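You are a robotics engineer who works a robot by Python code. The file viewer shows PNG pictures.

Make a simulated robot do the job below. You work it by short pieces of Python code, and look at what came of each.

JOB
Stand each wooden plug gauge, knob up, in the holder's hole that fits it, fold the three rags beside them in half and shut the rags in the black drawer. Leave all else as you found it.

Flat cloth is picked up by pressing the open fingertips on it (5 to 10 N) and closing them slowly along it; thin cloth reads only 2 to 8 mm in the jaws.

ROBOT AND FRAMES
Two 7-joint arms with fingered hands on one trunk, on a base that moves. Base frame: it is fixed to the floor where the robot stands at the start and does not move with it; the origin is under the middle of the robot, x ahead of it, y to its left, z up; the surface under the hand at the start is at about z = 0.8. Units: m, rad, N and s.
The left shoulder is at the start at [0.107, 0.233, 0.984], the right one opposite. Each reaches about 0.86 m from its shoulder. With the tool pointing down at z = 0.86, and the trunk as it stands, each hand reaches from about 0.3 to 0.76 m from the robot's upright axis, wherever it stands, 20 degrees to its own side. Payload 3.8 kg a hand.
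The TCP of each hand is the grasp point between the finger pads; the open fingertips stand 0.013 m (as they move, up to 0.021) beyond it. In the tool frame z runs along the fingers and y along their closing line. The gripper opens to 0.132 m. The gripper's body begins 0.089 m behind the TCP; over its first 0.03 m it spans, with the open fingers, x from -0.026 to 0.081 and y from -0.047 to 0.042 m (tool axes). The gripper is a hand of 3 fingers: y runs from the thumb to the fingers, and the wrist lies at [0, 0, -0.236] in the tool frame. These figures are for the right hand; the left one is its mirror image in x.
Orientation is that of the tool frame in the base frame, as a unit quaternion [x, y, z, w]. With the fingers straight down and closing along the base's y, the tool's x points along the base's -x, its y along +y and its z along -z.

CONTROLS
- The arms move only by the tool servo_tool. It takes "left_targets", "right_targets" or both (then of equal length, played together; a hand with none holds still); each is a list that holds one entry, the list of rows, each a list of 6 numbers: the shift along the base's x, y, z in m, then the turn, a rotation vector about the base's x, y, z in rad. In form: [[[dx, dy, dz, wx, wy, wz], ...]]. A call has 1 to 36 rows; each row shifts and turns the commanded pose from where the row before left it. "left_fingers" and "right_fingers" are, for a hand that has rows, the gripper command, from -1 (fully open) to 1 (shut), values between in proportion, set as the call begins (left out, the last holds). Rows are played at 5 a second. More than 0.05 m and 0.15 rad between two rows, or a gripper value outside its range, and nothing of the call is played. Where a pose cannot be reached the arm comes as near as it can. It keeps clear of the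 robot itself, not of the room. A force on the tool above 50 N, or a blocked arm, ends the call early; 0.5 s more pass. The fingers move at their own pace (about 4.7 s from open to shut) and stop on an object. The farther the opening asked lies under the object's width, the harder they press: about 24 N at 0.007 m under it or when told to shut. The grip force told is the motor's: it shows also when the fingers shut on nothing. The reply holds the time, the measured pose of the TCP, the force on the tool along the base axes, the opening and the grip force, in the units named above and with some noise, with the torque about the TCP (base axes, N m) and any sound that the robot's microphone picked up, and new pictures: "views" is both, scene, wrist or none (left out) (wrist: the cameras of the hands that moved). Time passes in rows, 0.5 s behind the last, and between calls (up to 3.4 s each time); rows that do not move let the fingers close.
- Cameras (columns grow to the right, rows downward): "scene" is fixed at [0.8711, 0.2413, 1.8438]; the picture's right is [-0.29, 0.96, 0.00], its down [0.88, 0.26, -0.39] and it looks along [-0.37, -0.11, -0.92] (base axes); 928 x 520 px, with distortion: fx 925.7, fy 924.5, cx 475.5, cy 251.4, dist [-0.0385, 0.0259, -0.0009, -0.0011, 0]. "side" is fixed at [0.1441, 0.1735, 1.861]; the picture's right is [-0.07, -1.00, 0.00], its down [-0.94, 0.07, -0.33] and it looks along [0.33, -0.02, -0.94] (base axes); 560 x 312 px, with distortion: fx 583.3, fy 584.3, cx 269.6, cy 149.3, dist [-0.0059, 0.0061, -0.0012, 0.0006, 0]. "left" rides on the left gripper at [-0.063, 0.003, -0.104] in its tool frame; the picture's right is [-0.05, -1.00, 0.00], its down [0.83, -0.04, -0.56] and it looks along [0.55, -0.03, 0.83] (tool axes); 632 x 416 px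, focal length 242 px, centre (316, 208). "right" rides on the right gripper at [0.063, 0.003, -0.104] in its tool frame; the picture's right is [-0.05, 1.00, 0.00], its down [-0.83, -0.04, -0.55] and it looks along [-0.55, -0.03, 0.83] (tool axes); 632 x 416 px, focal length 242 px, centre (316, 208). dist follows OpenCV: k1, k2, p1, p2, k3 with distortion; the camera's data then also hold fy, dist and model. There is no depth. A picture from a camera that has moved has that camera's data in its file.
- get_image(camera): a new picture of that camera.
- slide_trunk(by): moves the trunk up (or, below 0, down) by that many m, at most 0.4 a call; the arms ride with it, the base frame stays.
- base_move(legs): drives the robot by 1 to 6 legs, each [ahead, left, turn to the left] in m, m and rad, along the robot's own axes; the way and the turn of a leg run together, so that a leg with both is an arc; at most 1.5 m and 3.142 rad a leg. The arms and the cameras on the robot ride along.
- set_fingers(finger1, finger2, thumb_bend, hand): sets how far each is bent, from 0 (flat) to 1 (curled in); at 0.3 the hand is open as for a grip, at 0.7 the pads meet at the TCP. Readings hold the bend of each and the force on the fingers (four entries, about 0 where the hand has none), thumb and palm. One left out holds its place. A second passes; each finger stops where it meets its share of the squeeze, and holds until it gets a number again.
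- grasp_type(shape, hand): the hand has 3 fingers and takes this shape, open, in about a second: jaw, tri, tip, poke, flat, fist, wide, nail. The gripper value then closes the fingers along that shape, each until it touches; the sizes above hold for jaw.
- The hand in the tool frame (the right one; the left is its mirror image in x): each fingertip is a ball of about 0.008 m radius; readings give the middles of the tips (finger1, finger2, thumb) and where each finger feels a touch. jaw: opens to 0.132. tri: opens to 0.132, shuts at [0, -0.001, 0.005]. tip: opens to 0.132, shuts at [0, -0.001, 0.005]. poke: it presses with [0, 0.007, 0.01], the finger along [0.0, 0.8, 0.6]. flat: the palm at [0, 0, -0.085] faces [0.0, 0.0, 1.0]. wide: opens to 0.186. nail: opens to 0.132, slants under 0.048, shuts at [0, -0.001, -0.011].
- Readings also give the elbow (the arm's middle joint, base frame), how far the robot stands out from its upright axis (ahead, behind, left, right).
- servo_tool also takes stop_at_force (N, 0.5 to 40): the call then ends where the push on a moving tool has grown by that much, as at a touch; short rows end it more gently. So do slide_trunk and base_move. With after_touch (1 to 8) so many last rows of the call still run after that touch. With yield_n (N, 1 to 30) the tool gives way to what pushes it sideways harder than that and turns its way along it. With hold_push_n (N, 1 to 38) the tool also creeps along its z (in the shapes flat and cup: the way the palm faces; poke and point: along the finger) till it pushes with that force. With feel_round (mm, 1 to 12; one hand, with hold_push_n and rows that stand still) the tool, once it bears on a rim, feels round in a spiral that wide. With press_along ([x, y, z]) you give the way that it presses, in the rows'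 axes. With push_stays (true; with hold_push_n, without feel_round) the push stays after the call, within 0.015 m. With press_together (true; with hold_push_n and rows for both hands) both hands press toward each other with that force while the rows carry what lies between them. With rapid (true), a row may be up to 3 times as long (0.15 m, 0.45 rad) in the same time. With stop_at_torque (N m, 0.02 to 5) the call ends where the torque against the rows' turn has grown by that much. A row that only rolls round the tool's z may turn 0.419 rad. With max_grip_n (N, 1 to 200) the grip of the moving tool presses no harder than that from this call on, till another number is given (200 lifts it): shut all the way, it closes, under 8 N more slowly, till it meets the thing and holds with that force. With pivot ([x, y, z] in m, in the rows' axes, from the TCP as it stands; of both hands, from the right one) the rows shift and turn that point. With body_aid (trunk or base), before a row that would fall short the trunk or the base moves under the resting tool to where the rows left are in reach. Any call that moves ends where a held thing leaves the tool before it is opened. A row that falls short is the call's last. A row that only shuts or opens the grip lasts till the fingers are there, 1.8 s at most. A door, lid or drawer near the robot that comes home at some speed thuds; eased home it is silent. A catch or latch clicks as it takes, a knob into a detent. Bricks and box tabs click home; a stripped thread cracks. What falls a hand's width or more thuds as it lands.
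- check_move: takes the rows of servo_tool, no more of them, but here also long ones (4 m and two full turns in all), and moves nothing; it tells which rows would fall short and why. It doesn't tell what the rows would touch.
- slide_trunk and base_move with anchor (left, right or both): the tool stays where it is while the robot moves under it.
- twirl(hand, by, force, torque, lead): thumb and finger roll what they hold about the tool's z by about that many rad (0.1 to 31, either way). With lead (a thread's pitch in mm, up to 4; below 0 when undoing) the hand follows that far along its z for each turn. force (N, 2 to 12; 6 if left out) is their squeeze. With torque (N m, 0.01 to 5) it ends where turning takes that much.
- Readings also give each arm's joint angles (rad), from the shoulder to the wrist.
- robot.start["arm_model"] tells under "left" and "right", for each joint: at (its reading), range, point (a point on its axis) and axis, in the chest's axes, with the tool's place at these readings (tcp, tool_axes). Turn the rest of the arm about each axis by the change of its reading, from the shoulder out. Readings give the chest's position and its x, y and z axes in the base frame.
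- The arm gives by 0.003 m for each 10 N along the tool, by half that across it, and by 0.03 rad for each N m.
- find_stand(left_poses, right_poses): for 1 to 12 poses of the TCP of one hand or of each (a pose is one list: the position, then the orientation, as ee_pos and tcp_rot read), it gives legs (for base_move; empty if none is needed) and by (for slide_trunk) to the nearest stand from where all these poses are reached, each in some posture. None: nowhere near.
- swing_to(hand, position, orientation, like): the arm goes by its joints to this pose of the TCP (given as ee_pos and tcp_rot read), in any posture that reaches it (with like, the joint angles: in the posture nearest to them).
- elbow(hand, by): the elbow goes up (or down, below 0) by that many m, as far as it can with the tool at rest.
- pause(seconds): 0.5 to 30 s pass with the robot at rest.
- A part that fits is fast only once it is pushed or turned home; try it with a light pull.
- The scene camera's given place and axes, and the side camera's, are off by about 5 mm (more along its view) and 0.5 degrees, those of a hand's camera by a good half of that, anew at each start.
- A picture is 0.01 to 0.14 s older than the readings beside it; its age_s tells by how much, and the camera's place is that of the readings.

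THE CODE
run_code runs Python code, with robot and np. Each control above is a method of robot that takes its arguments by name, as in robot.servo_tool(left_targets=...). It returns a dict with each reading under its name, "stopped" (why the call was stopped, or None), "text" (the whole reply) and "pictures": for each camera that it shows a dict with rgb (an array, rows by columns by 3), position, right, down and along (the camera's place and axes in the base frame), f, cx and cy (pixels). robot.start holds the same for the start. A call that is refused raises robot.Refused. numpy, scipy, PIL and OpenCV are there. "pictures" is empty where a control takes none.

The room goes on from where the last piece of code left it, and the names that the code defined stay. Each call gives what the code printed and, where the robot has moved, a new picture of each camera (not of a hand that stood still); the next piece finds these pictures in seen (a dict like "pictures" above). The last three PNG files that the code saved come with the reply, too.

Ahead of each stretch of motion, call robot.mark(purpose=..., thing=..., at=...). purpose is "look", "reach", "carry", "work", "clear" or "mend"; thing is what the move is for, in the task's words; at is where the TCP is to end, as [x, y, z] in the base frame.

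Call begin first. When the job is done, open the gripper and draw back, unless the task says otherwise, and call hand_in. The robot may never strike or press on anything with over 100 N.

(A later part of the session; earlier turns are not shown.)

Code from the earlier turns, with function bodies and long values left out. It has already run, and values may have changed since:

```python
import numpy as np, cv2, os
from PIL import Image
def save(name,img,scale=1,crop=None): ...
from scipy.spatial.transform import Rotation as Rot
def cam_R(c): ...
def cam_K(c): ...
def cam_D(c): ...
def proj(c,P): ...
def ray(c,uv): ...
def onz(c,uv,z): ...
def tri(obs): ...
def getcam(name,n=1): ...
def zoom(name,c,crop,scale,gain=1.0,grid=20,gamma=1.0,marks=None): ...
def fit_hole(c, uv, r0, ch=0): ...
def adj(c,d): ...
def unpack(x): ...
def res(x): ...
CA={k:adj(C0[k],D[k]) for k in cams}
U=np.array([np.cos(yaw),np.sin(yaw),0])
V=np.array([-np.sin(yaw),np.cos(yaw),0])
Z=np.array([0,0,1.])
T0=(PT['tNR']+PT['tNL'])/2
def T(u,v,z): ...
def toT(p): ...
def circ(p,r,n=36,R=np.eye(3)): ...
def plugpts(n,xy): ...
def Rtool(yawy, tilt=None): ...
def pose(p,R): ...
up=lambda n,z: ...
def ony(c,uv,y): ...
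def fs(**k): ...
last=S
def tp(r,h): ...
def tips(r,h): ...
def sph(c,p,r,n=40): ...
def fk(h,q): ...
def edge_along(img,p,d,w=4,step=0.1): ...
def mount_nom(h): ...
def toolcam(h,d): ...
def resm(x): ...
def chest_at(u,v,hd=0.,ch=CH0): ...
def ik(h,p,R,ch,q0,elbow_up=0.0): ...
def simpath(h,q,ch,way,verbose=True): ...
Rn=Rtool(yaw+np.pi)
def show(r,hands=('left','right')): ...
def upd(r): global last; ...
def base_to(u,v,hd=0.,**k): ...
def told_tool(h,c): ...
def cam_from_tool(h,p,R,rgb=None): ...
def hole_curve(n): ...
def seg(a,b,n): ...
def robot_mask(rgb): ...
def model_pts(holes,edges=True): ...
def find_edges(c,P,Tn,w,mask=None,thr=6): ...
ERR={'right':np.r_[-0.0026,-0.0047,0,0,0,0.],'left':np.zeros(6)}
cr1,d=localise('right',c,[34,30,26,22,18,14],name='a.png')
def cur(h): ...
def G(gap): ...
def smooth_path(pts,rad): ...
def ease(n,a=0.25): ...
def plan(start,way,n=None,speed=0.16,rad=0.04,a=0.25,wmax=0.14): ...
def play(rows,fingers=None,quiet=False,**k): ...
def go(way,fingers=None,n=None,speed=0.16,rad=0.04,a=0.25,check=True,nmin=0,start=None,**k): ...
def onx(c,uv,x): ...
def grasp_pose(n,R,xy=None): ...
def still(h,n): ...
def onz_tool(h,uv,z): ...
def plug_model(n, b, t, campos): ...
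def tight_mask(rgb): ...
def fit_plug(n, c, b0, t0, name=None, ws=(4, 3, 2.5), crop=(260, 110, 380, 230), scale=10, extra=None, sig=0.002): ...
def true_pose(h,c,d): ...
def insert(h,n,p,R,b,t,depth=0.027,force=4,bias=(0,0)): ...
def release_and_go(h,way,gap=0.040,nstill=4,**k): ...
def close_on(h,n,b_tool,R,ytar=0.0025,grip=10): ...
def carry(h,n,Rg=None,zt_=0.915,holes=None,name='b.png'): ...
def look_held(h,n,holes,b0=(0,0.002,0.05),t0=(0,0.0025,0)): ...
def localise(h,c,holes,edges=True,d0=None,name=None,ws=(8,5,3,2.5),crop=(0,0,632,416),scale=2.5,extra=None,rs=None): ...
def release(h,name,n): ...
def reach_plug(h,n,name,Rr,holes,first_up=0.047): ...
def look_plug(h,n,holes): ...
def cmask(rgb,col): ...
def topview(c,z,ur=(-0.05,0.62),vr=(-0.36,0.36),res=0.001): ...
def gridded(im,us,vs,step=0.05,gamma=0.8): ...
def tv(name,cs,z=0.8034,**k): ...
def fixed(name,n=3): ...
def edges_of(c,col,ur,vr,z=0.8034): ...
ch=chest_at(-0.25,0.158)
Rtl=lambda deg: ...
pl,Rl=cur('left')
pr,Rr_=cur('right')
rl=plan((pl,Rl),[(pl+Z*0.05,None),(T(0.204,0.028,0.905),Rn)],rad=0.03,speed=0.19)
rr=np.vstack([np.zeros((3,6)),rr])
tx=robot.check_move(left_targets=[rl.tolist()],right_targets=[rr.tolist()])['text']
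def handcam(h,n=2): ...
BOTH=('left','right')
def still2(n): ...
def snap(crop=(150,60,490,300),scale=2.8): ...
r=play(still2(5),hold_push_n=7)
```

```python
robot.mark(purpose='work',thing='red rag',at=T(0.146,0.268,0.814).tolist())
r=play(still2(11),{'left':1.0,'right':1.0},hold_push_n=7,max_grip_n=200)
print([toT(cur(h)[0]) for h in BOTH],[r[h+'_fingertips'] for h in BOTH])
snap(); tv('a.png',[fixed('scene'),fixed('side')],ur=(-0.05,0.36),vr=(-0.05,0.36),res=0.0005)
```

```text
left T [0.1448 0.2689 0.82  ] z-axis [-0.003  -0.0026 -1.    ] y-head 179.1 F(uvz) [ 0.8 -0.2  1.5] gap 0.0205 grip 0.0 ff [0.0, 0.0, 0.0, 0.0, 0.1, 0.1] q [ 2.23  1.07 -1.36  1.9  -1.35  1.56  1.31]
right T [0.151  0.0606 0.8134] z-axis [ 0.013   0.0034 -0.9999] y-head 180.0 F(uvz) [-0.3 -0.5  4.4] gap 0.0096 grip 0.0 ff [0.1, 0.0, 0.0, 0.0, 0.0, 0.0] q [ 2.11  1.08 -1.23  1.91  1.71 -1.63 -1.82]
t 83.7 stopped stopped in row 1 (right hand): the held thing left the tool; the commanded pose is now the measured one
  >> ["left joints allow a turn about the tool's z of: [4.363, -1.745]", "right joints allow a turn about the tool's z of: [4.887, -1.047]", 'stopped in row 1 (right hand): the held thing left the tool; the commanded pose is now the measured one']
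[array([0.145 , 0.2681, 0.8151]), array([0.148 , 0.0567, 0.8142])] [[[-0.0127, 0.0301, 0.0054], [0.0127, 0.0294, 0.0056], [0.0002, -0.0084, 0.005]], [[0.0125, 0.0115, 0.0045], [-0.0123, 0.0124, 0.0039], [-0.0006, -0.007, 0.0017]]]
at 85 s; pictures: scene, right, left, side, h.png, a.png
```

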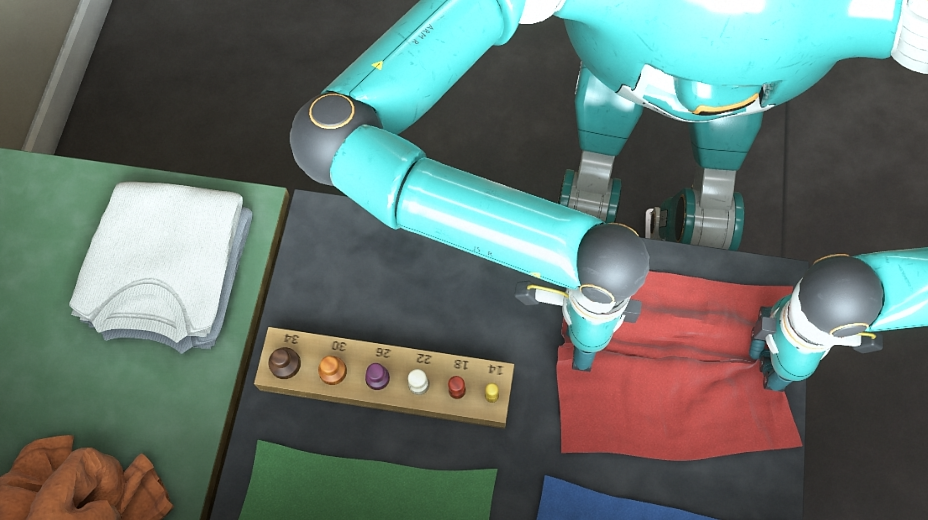

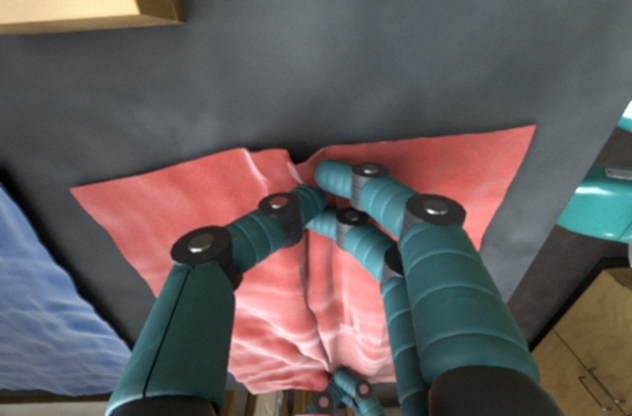

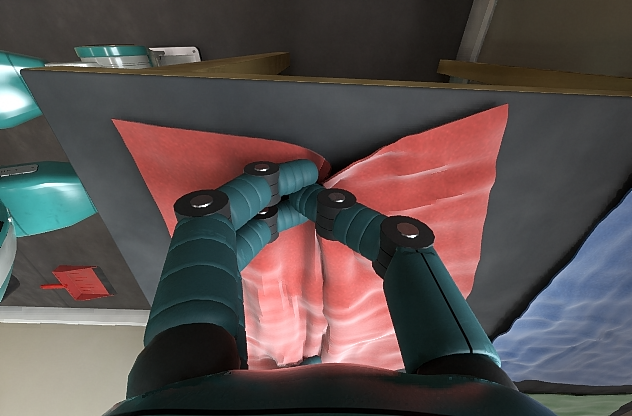

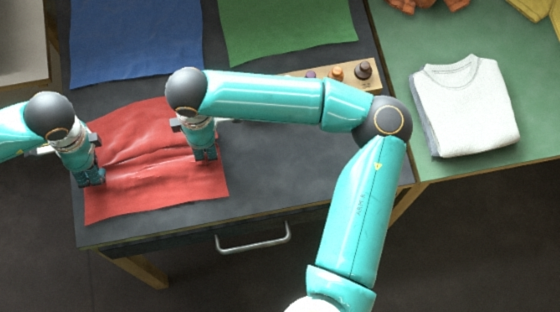

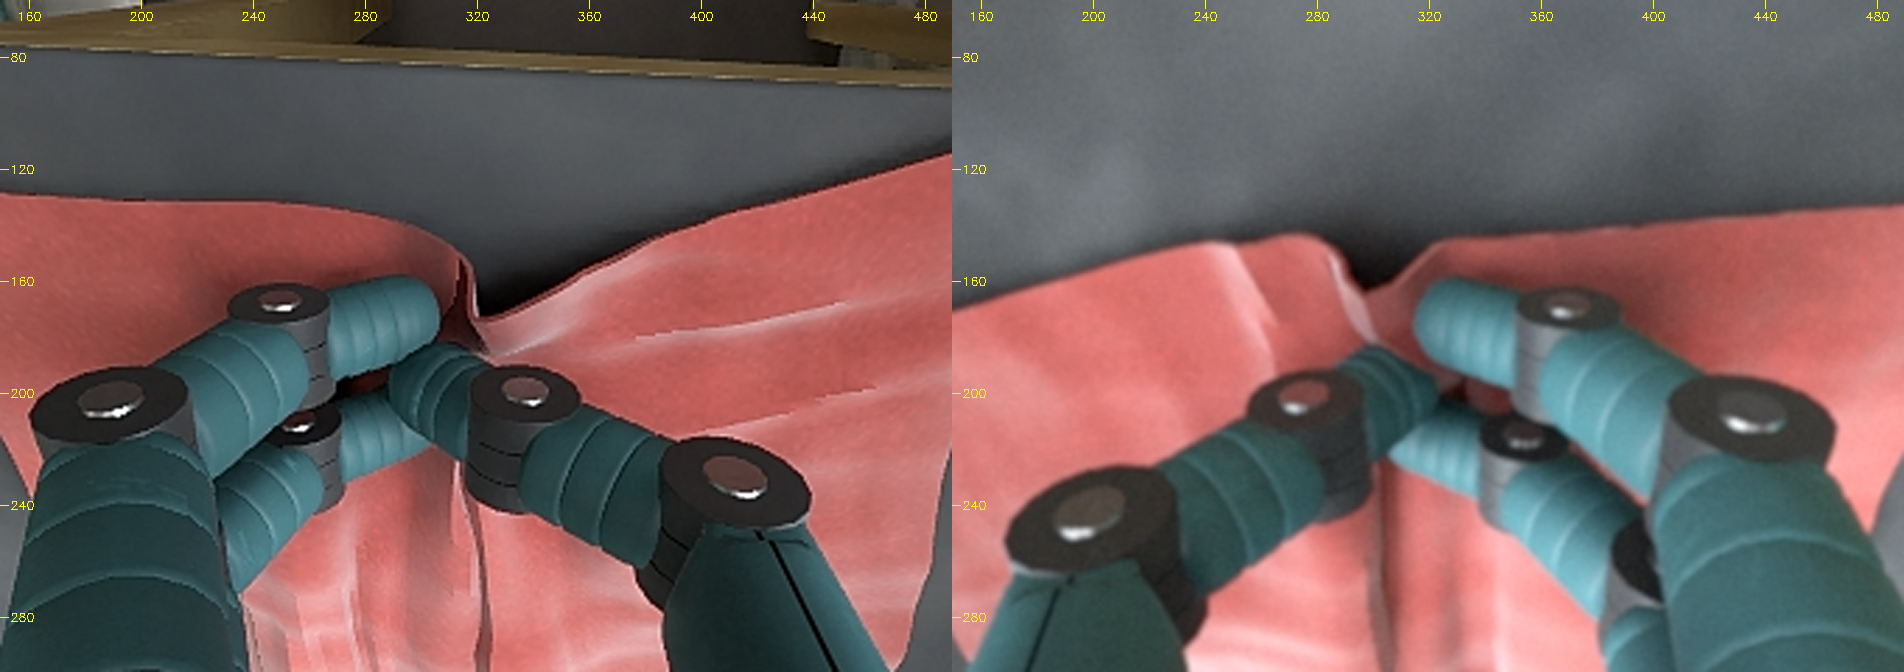

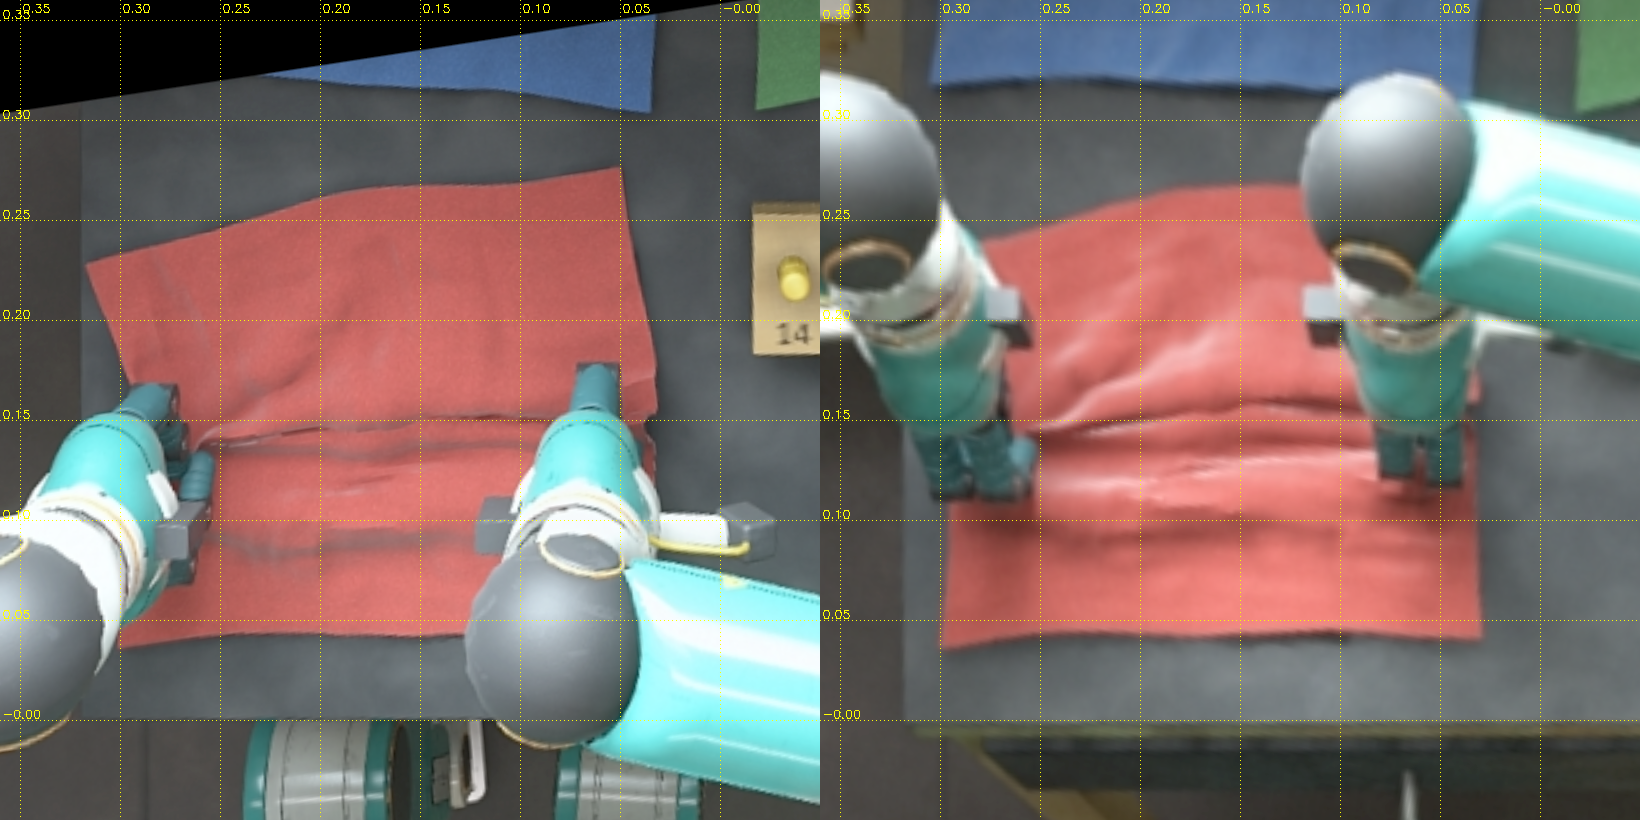

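```python
print(last['text'])
r=upd(robot.pause(seconds=0.5)); print(r['text'])
snap(crop=(230,110,400,250),scale=5.5)
```

```text
time_s: 83.7
left_ee_pos: [0.5033, 0.4777, 0.82]
left_tcp_rot: [0.746, -0.666, 0.0, 0.002]
left_ft_force: [0.8, -0.1, 1.5]
left_wrist_torque: [0.05, -0.04, 0.01]
left_finger_gap: 0.0205
left_finger_force: 0.0
left_shape: jaw
left_bend: [0.56, 0.56, 0.7]
left_finger forces: [0.0, 0.0, 0.0, 0.0, 0.1, 0.1]
left_fingertips: [[-0.0127, 0.0301, 0.0054], [0.0127, 0.0294, 0.0056], [0.0002, -0.0084, 0.005]]
left_joint angles: [2.229, 1.07, -1.361, 1.901, -1.354, 1.559, 1.309]
left_elbow: [0.3681, 0.7451, 1.0531]
right_ee_pos: [0.5363, 0.2719, 0.8134]
right_tcp_rot: [0.751, -0.66, 0.003, -0.006]
right_ft_force: [-0.2, -0.5, 4.4]
right_wrist_torque: [0.08, -0.05, 0.01]
right_finger_gap: 0.0096
right_finger_force: 0.0
right_shape: jaw
right_bend: [0.68, 0.68, 0.71]
right_finger forces: [0.1, 0.0, 0.0, 0.0, 0.0, 0.0]
right_fingertips: [[0.0125, 0.0115, 0.0045], [-0.0123, 0.0124, 0.0039], [-0.0006, -0.007, 0.0017]]
right_joint angles: [2.108, 1.08, -1.229, 1.913, 1.714, -1.628, -1.82]
right_elbow: [0.4701, -0.0199, 1.026]
left joints allow a turn about the tool's z of: [4.363, -1.745]
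right joints allow a turn about the tool's z of: [4.887, -1.047]
trunk travel left (down, up): [-0.276, 0.205]
robot x, y, heading: [0.035, 0.3183, 0.132]
stands out: [0.55, 0.29, 0.44, 0.45]
chest position: [0.0933, 0.3243, 0.9799]
chest axes: [[0.8231, 0.1099, -0.5572], [-0.1324, 0.9912, 0.0], [0.5522, 0.0738, 0.8304]]
stopped in row 1 (right hand): the held thing left the tool; the commanded pose is now the measured one
time_s: 85.7
left_ee_pos: [0.5027, 0.4773, 0.8206]
left_tcp_rot: [0.746, -0.666, 0.001, 0.002]
left_ft_force: [0.2, -0.7, 3.3]
left_mean force: [0.18, -0.72, 3.14]
left_wrist_torque: [0.03, 0.12, 0.0]
left_finger_gap: 0.0019
left_finger_force: 24.1
left_shape: jaw
left_bend: [0.69, 0.68, 0.71]
left_finger forces: [0.1, 0.0, 0.0, 0.0, 0.0, 0.0]
left_fingertips: [[-0.012, 0.0124, 0.0023], [0.0119, 0.0127, 0.0034], [-0.0001, 0.0098, -0.0012]]
left_joint angles: [2.231, 1.07, -1.361, 1.901, -1.353, 1.559, 1.309]
left_elbow: [0.3681, 0.7451, 1.0531]
right_ee_pos: [0.5343, 0.2719, 0.8146]
right_tcp_rot: [0.751, -0.66, 0.002, -0.004]
right_ft_force: [-3.6, -0.1, 6.3]
right_mean force: [-3.58, -0.16, 6.32]
right_wrist_torque: [-0.1, 0.08, -0.03]
right_finger_gap: 0.0
right_finger_force: 24.2
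right_shape: jaw
right_bend: [0.7, 0.73, 0.71]
right_finger forces: [0.0, 0.0, 0.0, 0.0, 0.0, 0.0]
right_fingertips: [[0.0122, 0.0076, 0.0059], [-0.0124, 0.0007, 0.0033], [-0.0005, -0.0021, 0.0017]]
right_joint angles: [2.11, 1.08, -1.229, 1.913, 1.719, -1.632, -1.817]
right_elbow: [0.4701, -0.0199, 1.026]
trunk travel left (down, up): [-0.276, 0.205]
robot x, y, heading: [0.0349, 0.3183, 0.132]
stands out: [0.54, 0.29, 0.44, 0.45]
chest position: [0.0927, 0.3242, 0.98]
chest axes: [[0.8234, 0.11, -0.5566], [-0.1324, 0.9912, 0.0], [0.5517, 0.0737, 0.8308]]
at 86 s; pictures: scene, side, h.png
```

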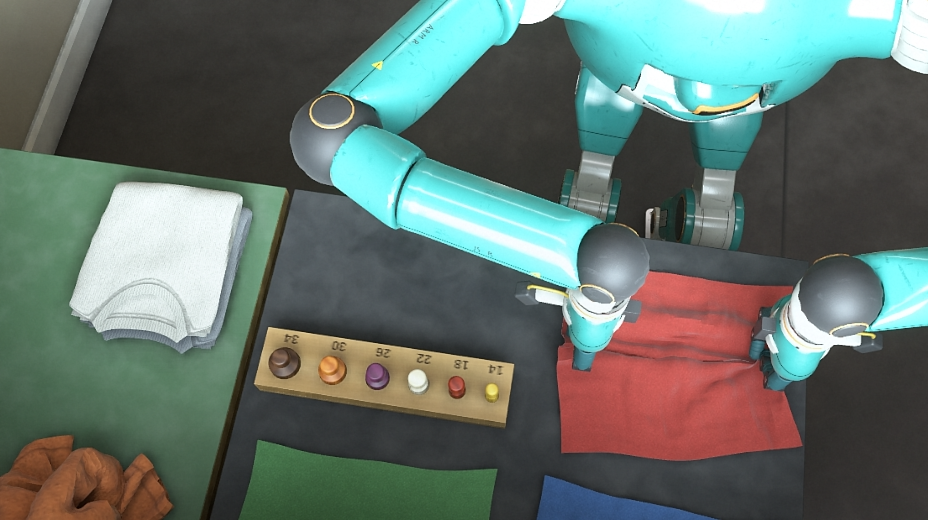

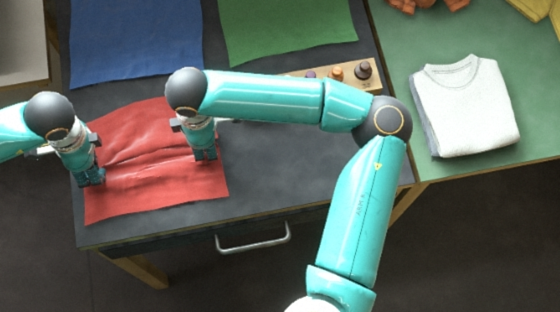

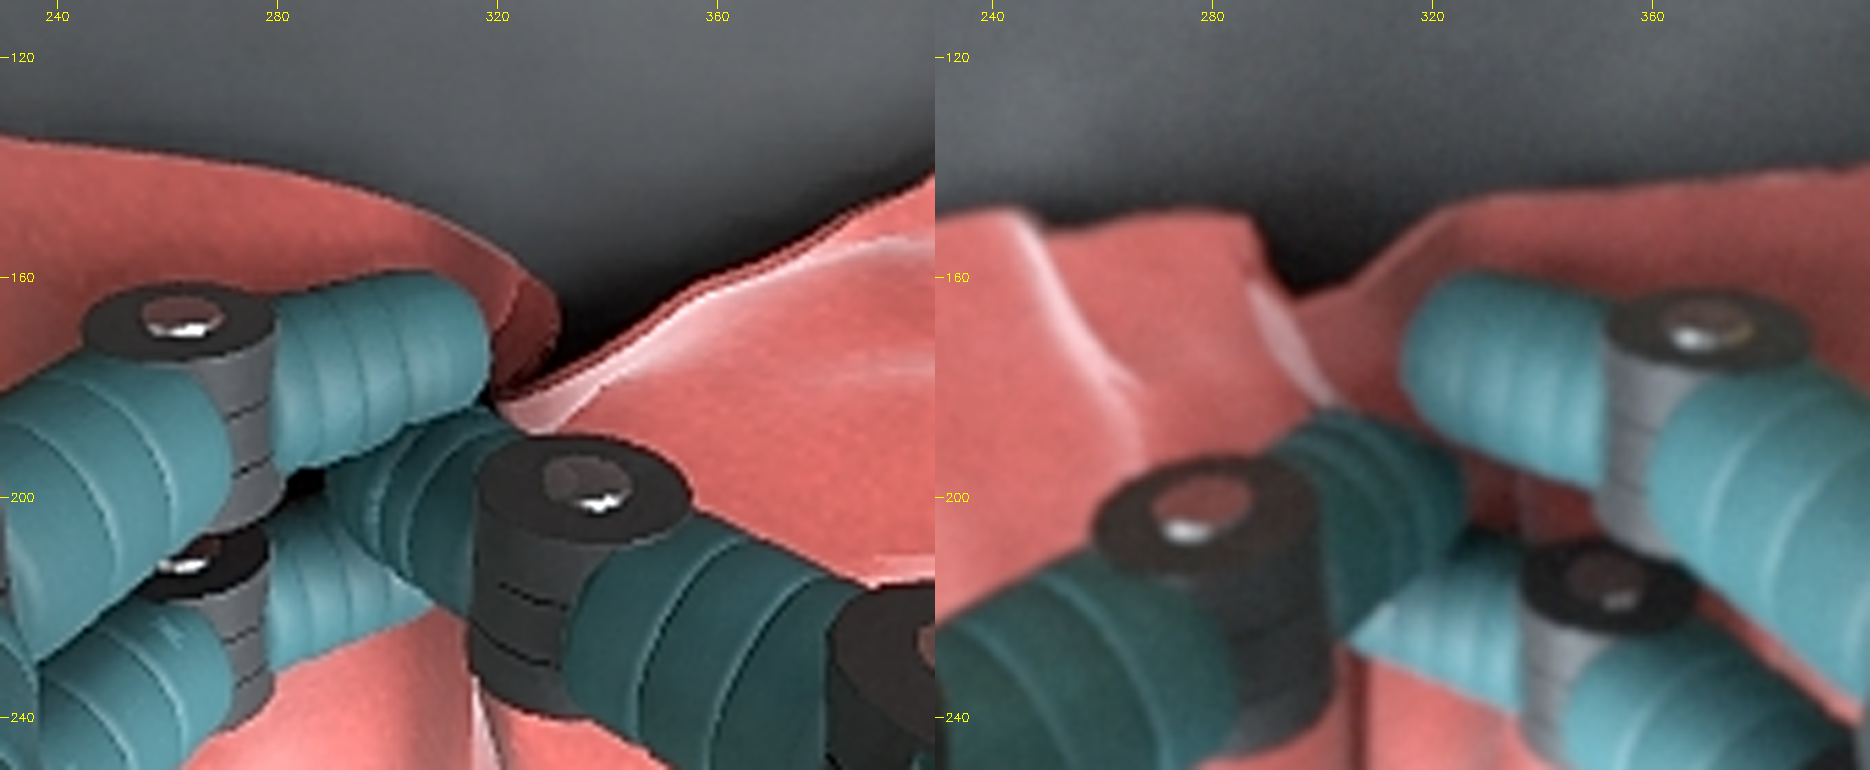

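```python
rows=np.zeros((5,6)); rows[:,2]=[0.005,0.008,0.009,0.009,0.009]
r=play({'left':rows,'right':rows})
print([r[h+'_fingertips'] for h in BOTH])
snap(); tv('a.png',[fixed('scene'),fixed('side')],ur=(-0.05,0.36),vr=(-0.05,0.36),res=0.0005)
```

```text
left T [0.1449 0.2689 0.8595] z-axis [-0.0017 -0.0041 -1.    ] y-head 179.1 F(uvz) [-0.3 -0.6  0. ] gap 0.0013 grip 24.2 ff [0.0, 0.1, 0.0, 0.0, 0.1, 0.0] q [ 2.29  1.07 -1.32  1.87 -1.29  1.63  1.3 ]
right T [0.1502 0.0601 0.8522] z-axis [ 0.0102  0.0036 -0.9999] y-head 180.0 F(uvz) [ 0.1  0.2 -0.5] gap 0.0 grip 23.5 ff [0.0, 0.0, 0.0, 0.0, 0.1, 0.0] q [ 2.17  1.08 -1.19  1.88  1.78 -1.7  -1.83]
t 87.0 stopped None
  >> ["left joints allow a turn about the tool's z of: [4.363, -1.745]", "right joints allow a turn about the tool's z of: [4.887, -1.222]"]
[[[-0.012, 0.0124, 0.0023], [0.0121, 0.0107, 0.0018], [-0.0001, 0.0128, -0.0036]], [[0.0118, 0.0072, 0.0056], [-0.0124, 0.0007, 0.0033], [-0.0005, -0.0021, 0.0017]]]
at 87 s; pictures: scene, right, left, side, h.png, a.png
```

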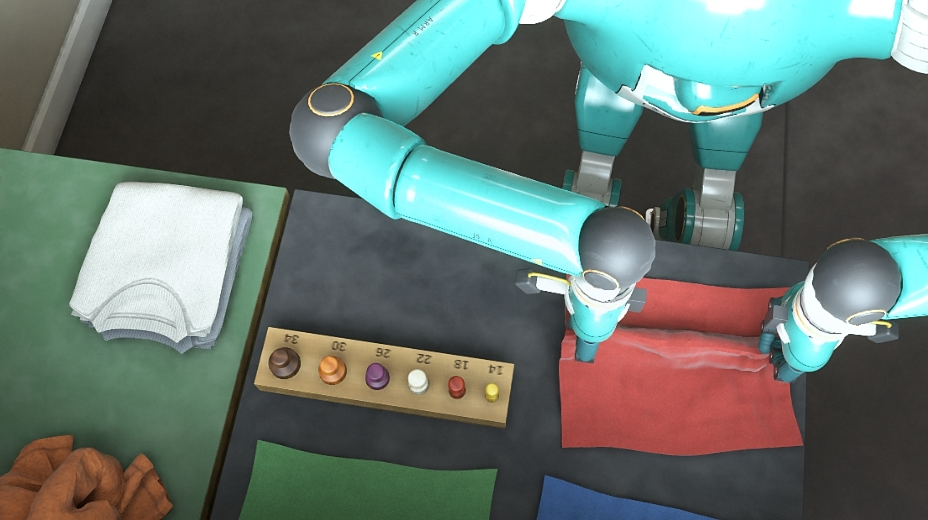

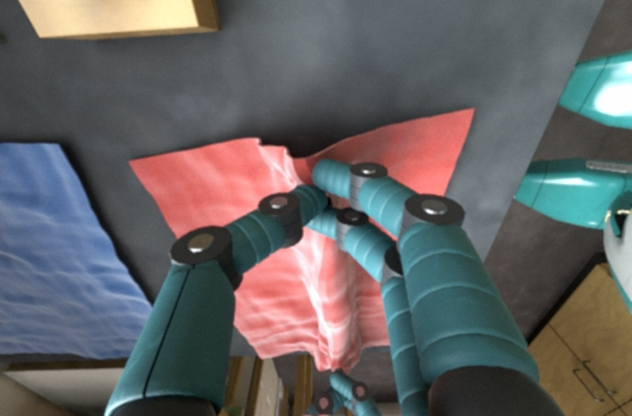

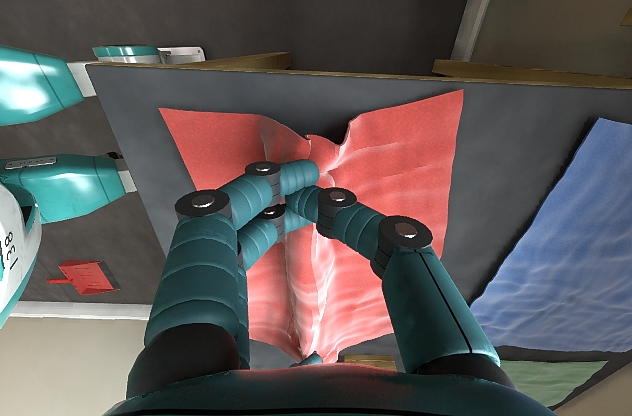

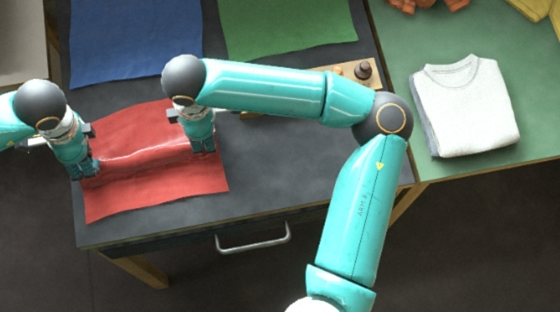

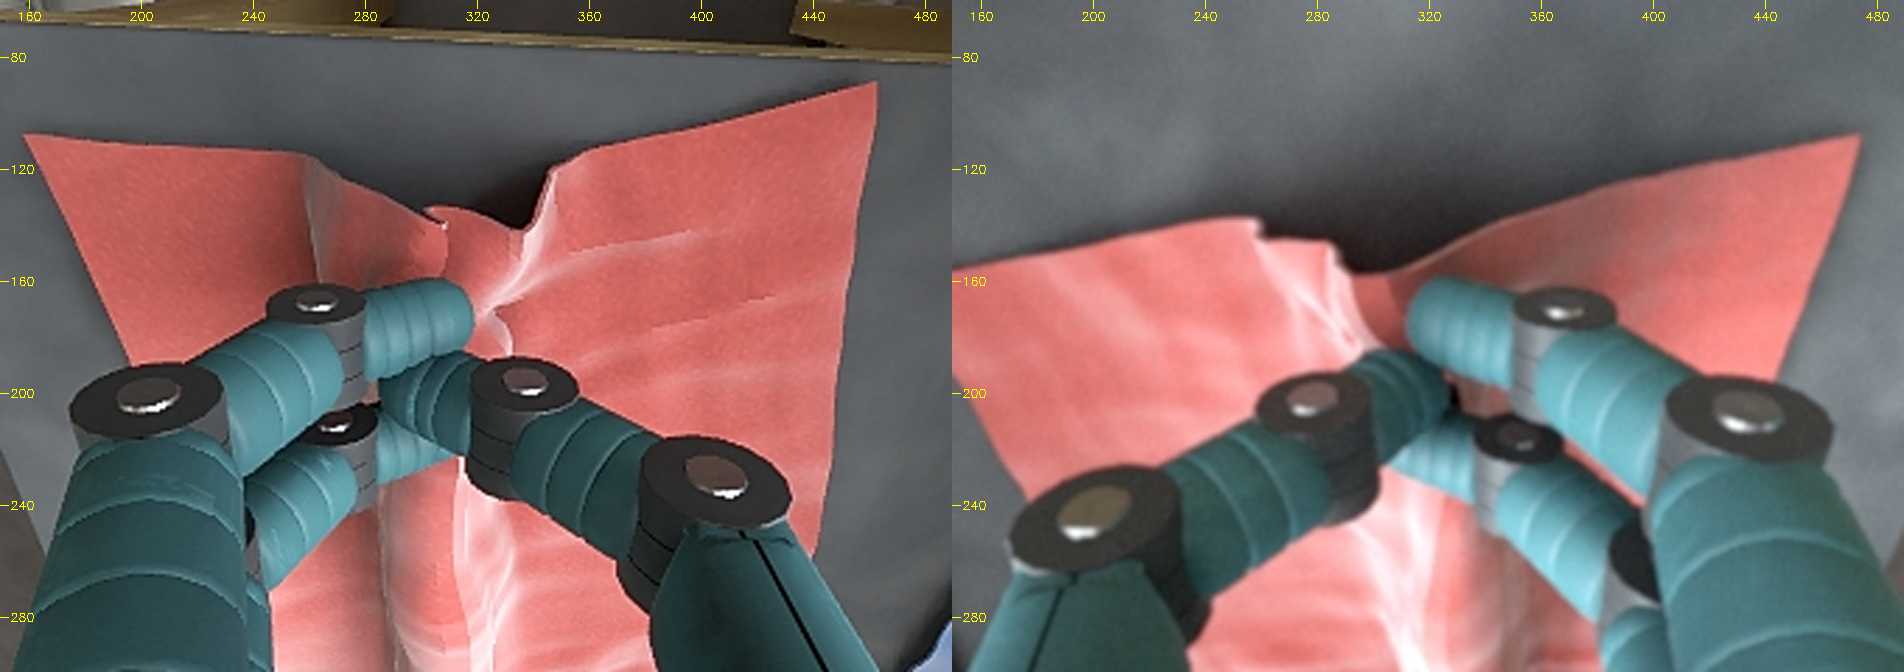

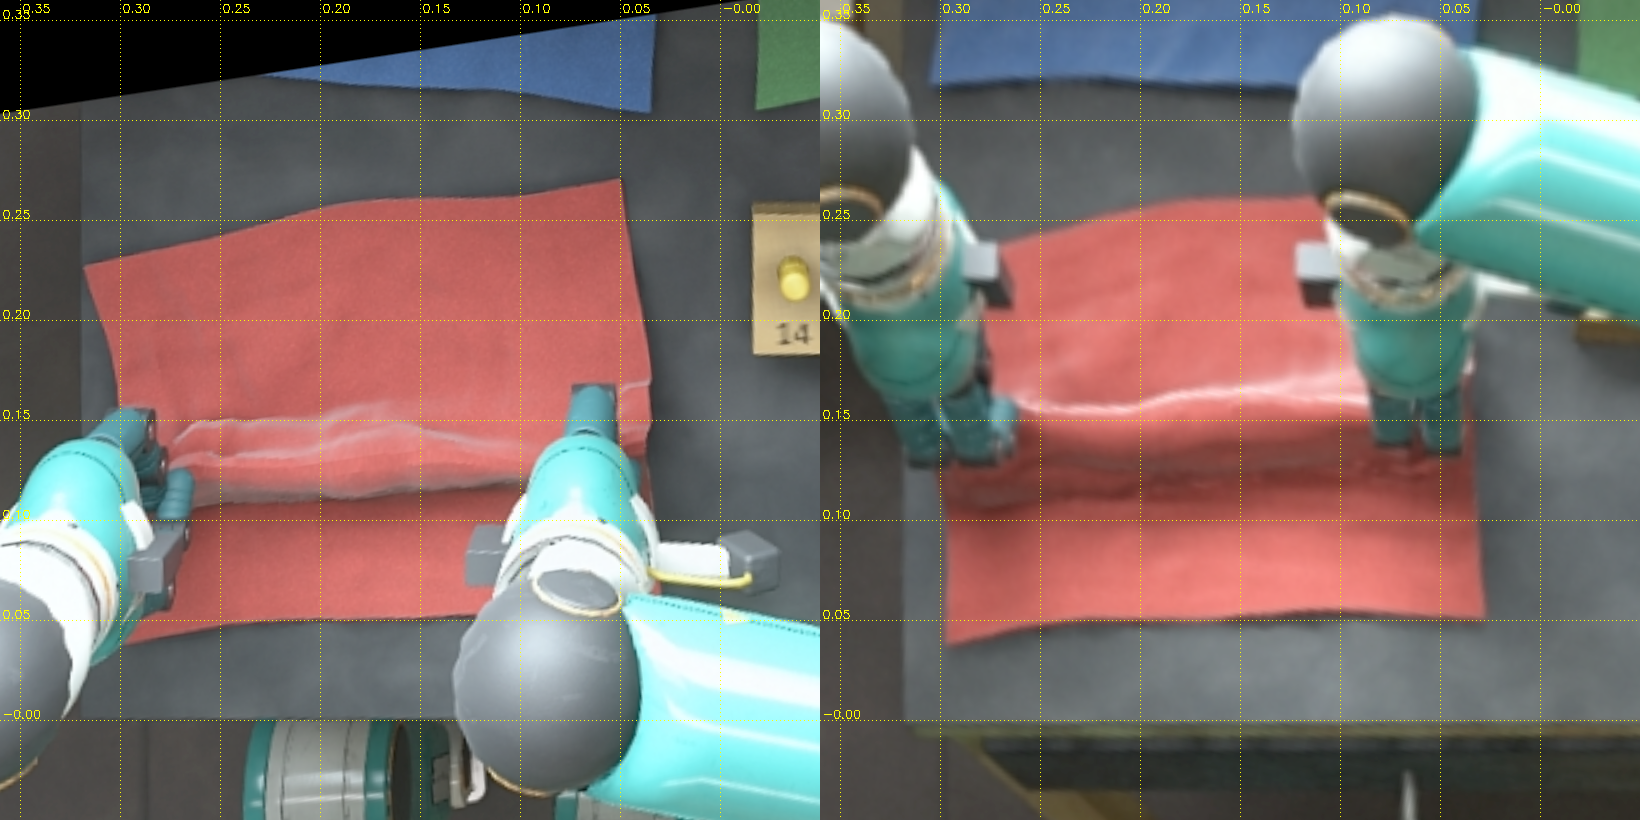

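```python
pl,_=cur('left'); pr,_=cur('right')
r=go({'left':[(T(0.15,0.268,0.92),Rn),(T(0.185,0.268,0.965),Rn)],'right':[(T(0.15,0.056,0.92),Rn),(T(0.185,0.056,0.965),Rn)]},speed=0.10,check=False)
snap(crop=(120,0,520,330),scale=2.4)
sc_,sd_=fixed('scene'),fixed('side')
zoom('a.png',sc_,(500,200,928,500),3.5); zoom('b.png',sd_,(20,60,280,260),5)
```

```text
left T [0.1449 0.2688 0.8646] z-axis [-0.0017 -0.0041 -1.    ] y-head 179.0 F(uvz) [ 0.3 -0.3  0. ] gap 0.0006 grip 3.3 ff [0.0, 0.0, 0.0, 0.0, 0.0, 0.0] q [ 2.3   1.07 -1.31  1.86 -1.28  1.64  1.29]
right T [0.1505 0.0602 0.8569] z-axis [ 0.0102  0.0036 -0.9999] y-head 180.0 F(uvz) [ 0.1 -0.1 -0.3] gap 0.0 grip 23.7 ff [0.1, 0.1, 0.0, 0.0, 0.0, 0.1] q [ 2.17  1.08 -1.18  1.88  1.78 -1.71 -1.83]
t 88.0 stopped stopped in row 1 (left hand): the held thing left the tool; the commanded pose is now the measured one
  >> ["left joints allow a turn about the tool's z of: [4.363, -1.745]", "right joints allow a turn about the tool's z of: [4.887, -1.222]", 'stopped in row 1 (left hand): the held thing left the tool; the commanded pose is now the measured one']
at 88 s; pictures: scene, right, left, side, h.png, a.png, b.png
```

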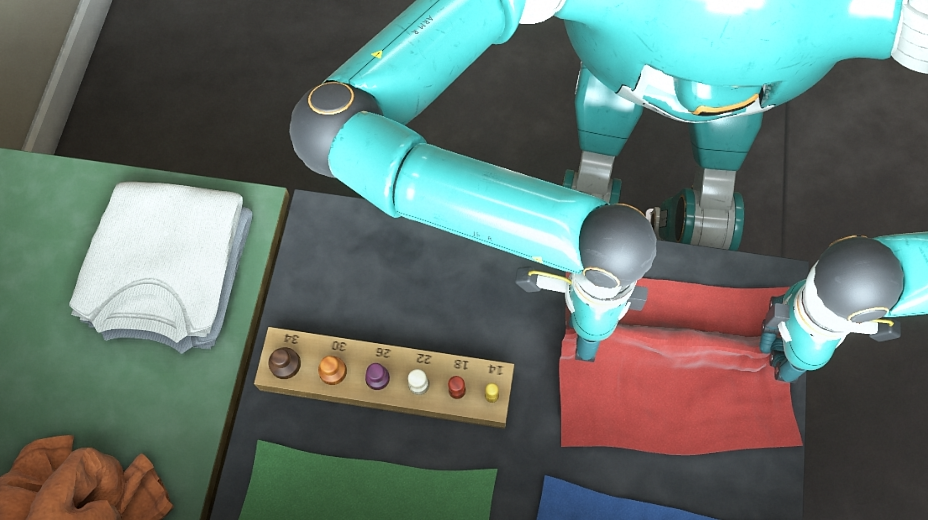

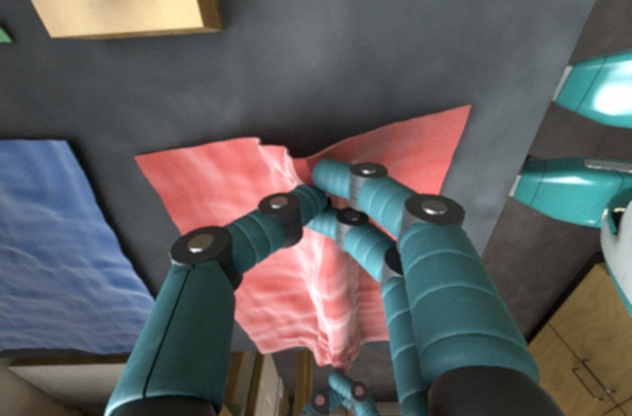

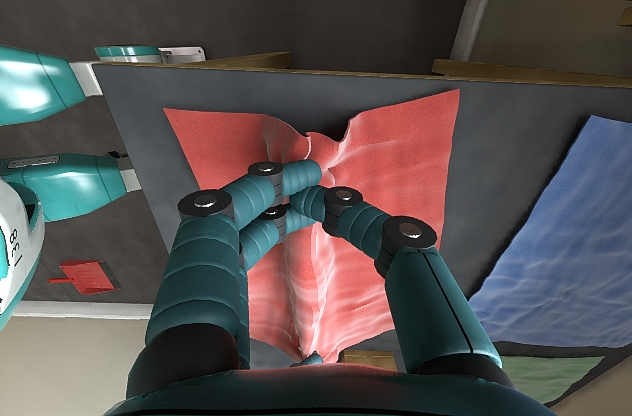

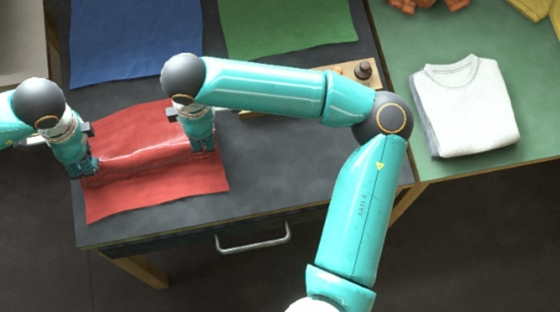

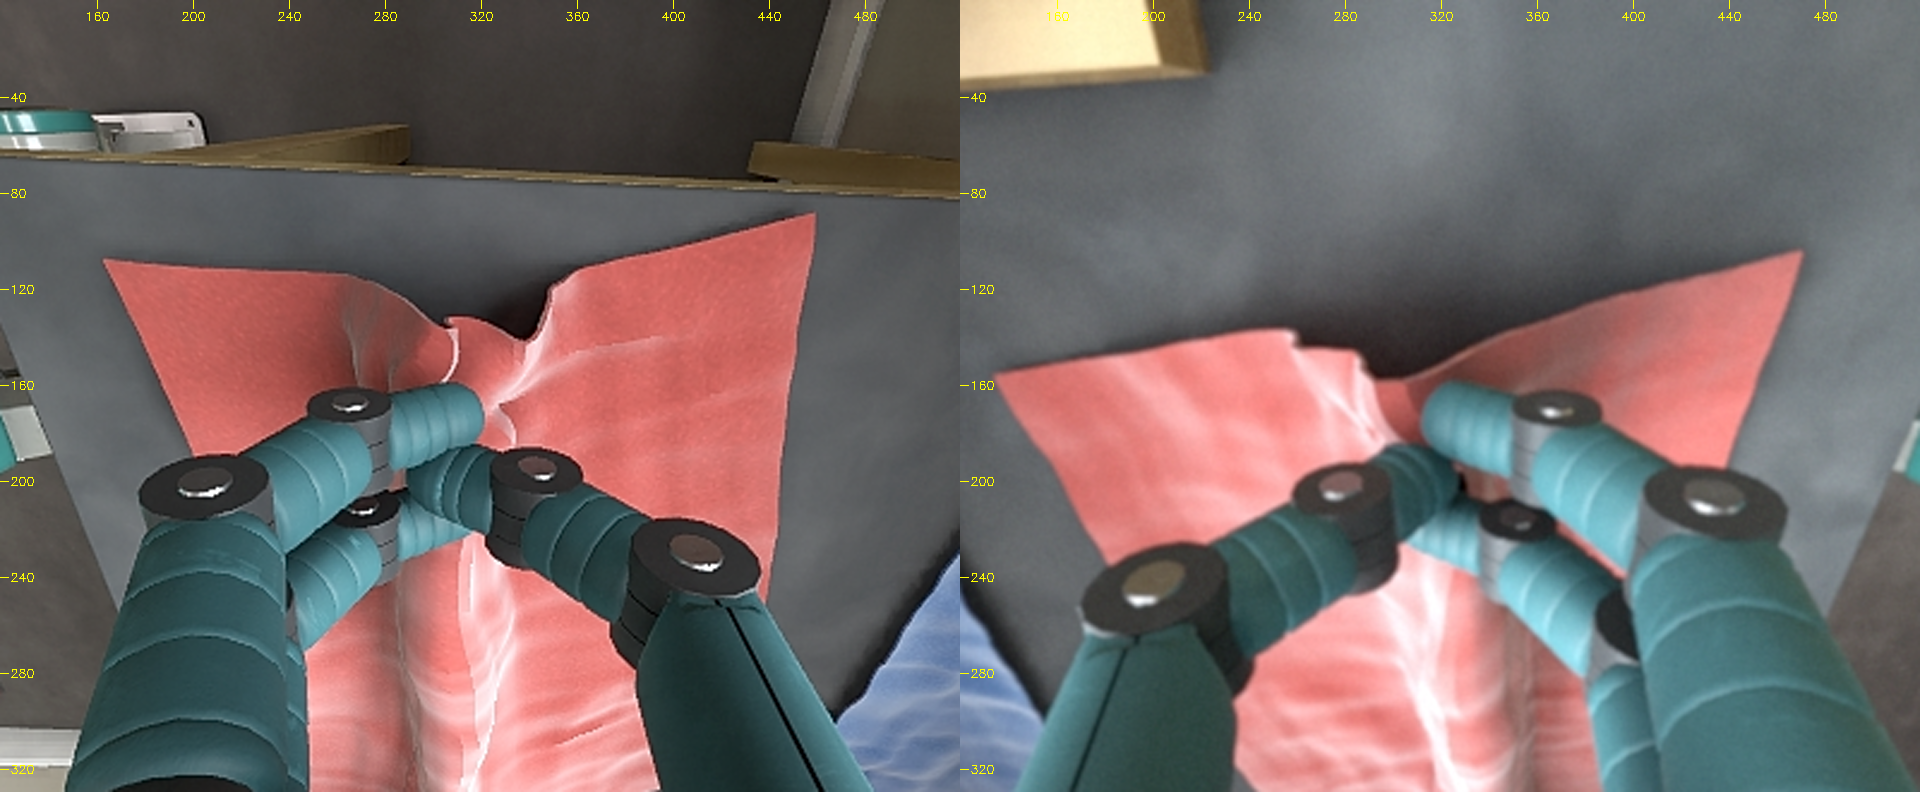

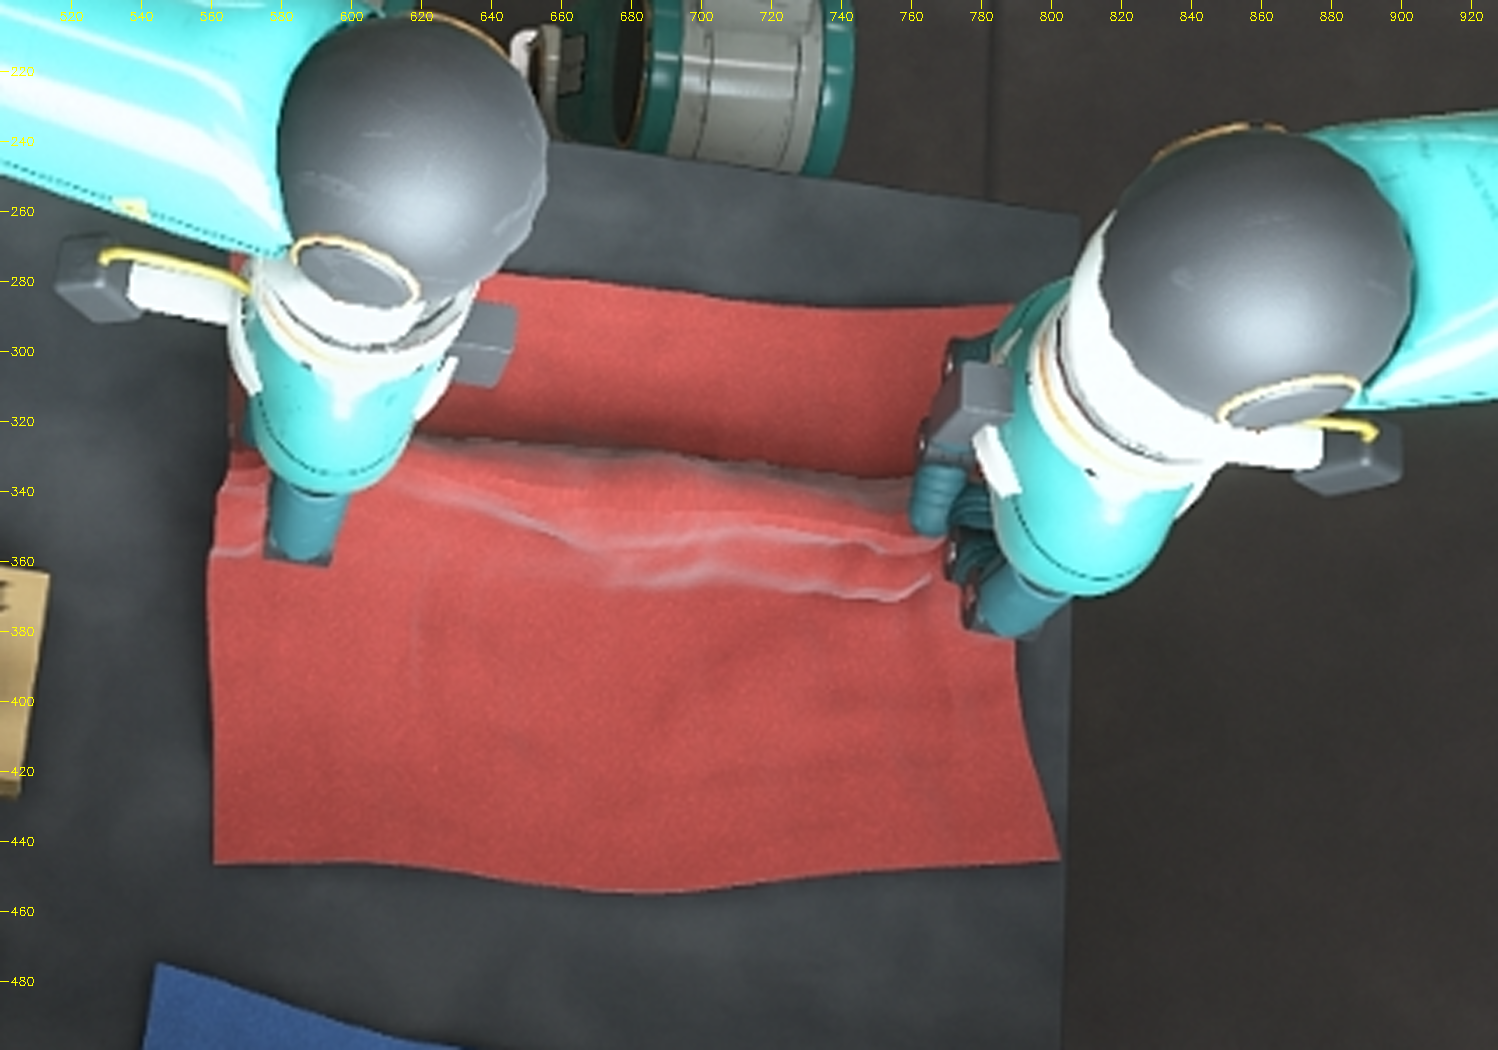

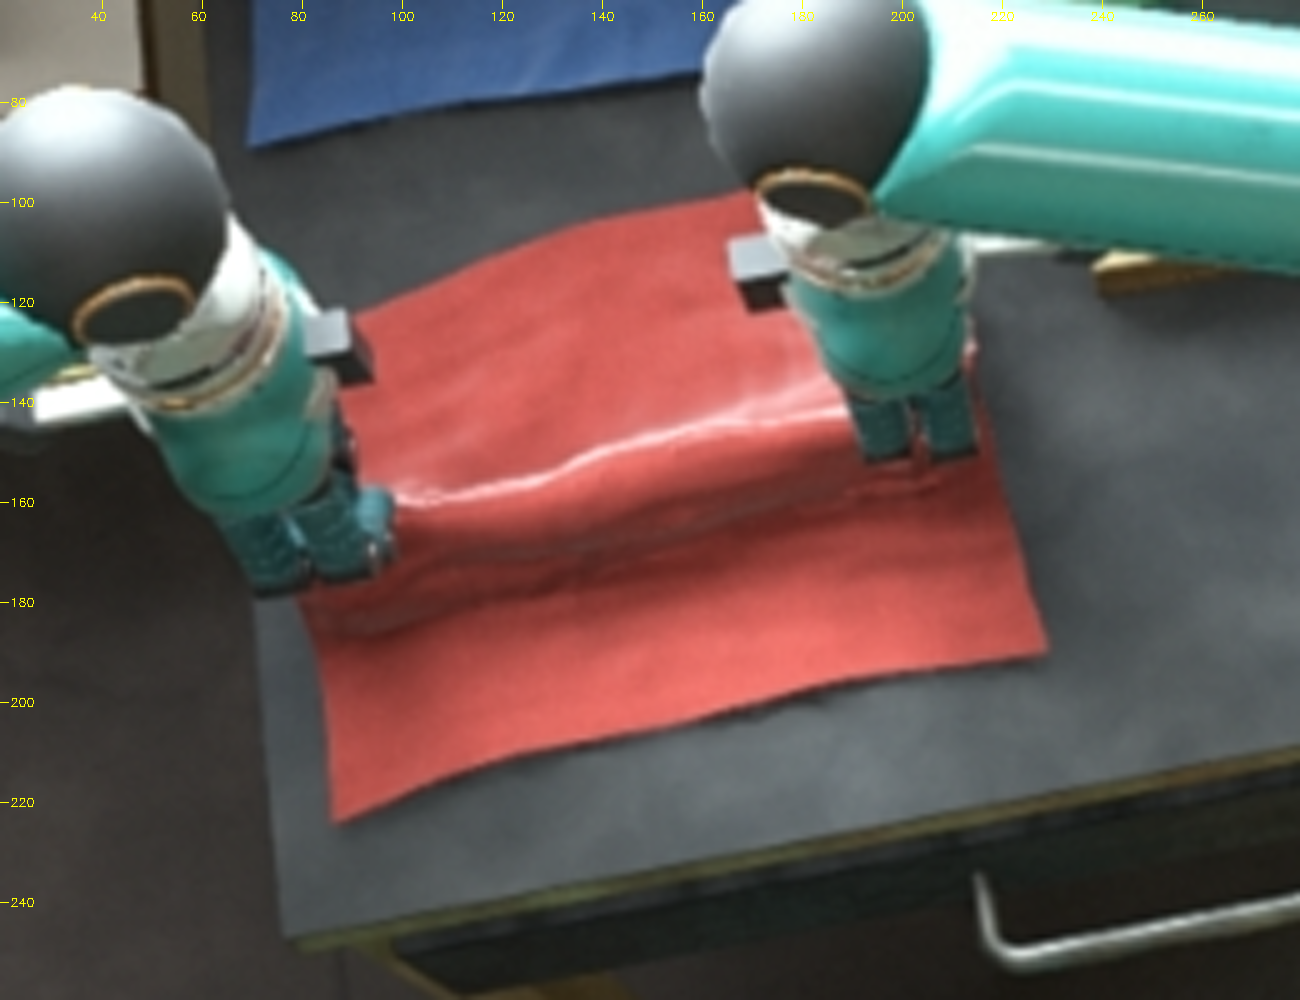

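```python
r=go({'left':[(T(0.15,0.268,0.92),Rn),(T(0.185,0.268,0.965),Rn)],'right':[(T(0.15,0.056,0.92),Rn),(T(0.185,0.056,0.965),Rn)]},speed=0.10,check=False)
print([r[h+'_fingertips'] for h in BOTH])
snap(crop=(120,0,520,330),scale=2.4)
sc_,sd_=fixed('scene'),fixed('side')
zoom('a.png',sc_,(500,200,928,500),3.5); zoom('b.png',sd_,(20,60,280,260),5)
```

```text
left T [0.1847 0.2687 0.9698] z-axis [-0.0032 -0.0054 -1.    ] y-head 178.9 F(uvz) [ 0.1 -0.1  0. ] gap 0.0 grip 3.4 ff [0.0, 0.0, 0.1, 0.1, 0.0, 0.0] q [ 2.5   1.   -1.34  1.52 -1.16  1.81  1.1 ]
right T [0.1879 0.0595 0.966 ] z-axis [ 0.0115  0.0021 -0.9999] y-head 180.0 F(uvz) [-0.1 -0.3 -0.8] gap 0.0 grip 24.0 ff [0.0, 0.1, 0.0, 0.0, 0.0, 0.1] q [ 2.45  1.03 -1.28  1.54  1.93 -1.84 -2.01]
t 90.1 stopped None
  >> ["left joints allow a turn about the tool's z of: [4.189, -1.92]", "right joints allow a turn about the tool's z of: [5.236, -1.047]"]
[[[-0.0115, 0.0027, 0.0037], [0.0123, 0.0045, 0.0037], [-0.0001, -0.0004, 0.0024]], [[0.0118, 0.0072, 0.0056], [-0.0124, 0.0007, 0.0033], [-0.0005, -0.0021, 0.0017]]]
at 90 s; pictures: scene, right, left, side, h.png, a.png, b.png
```

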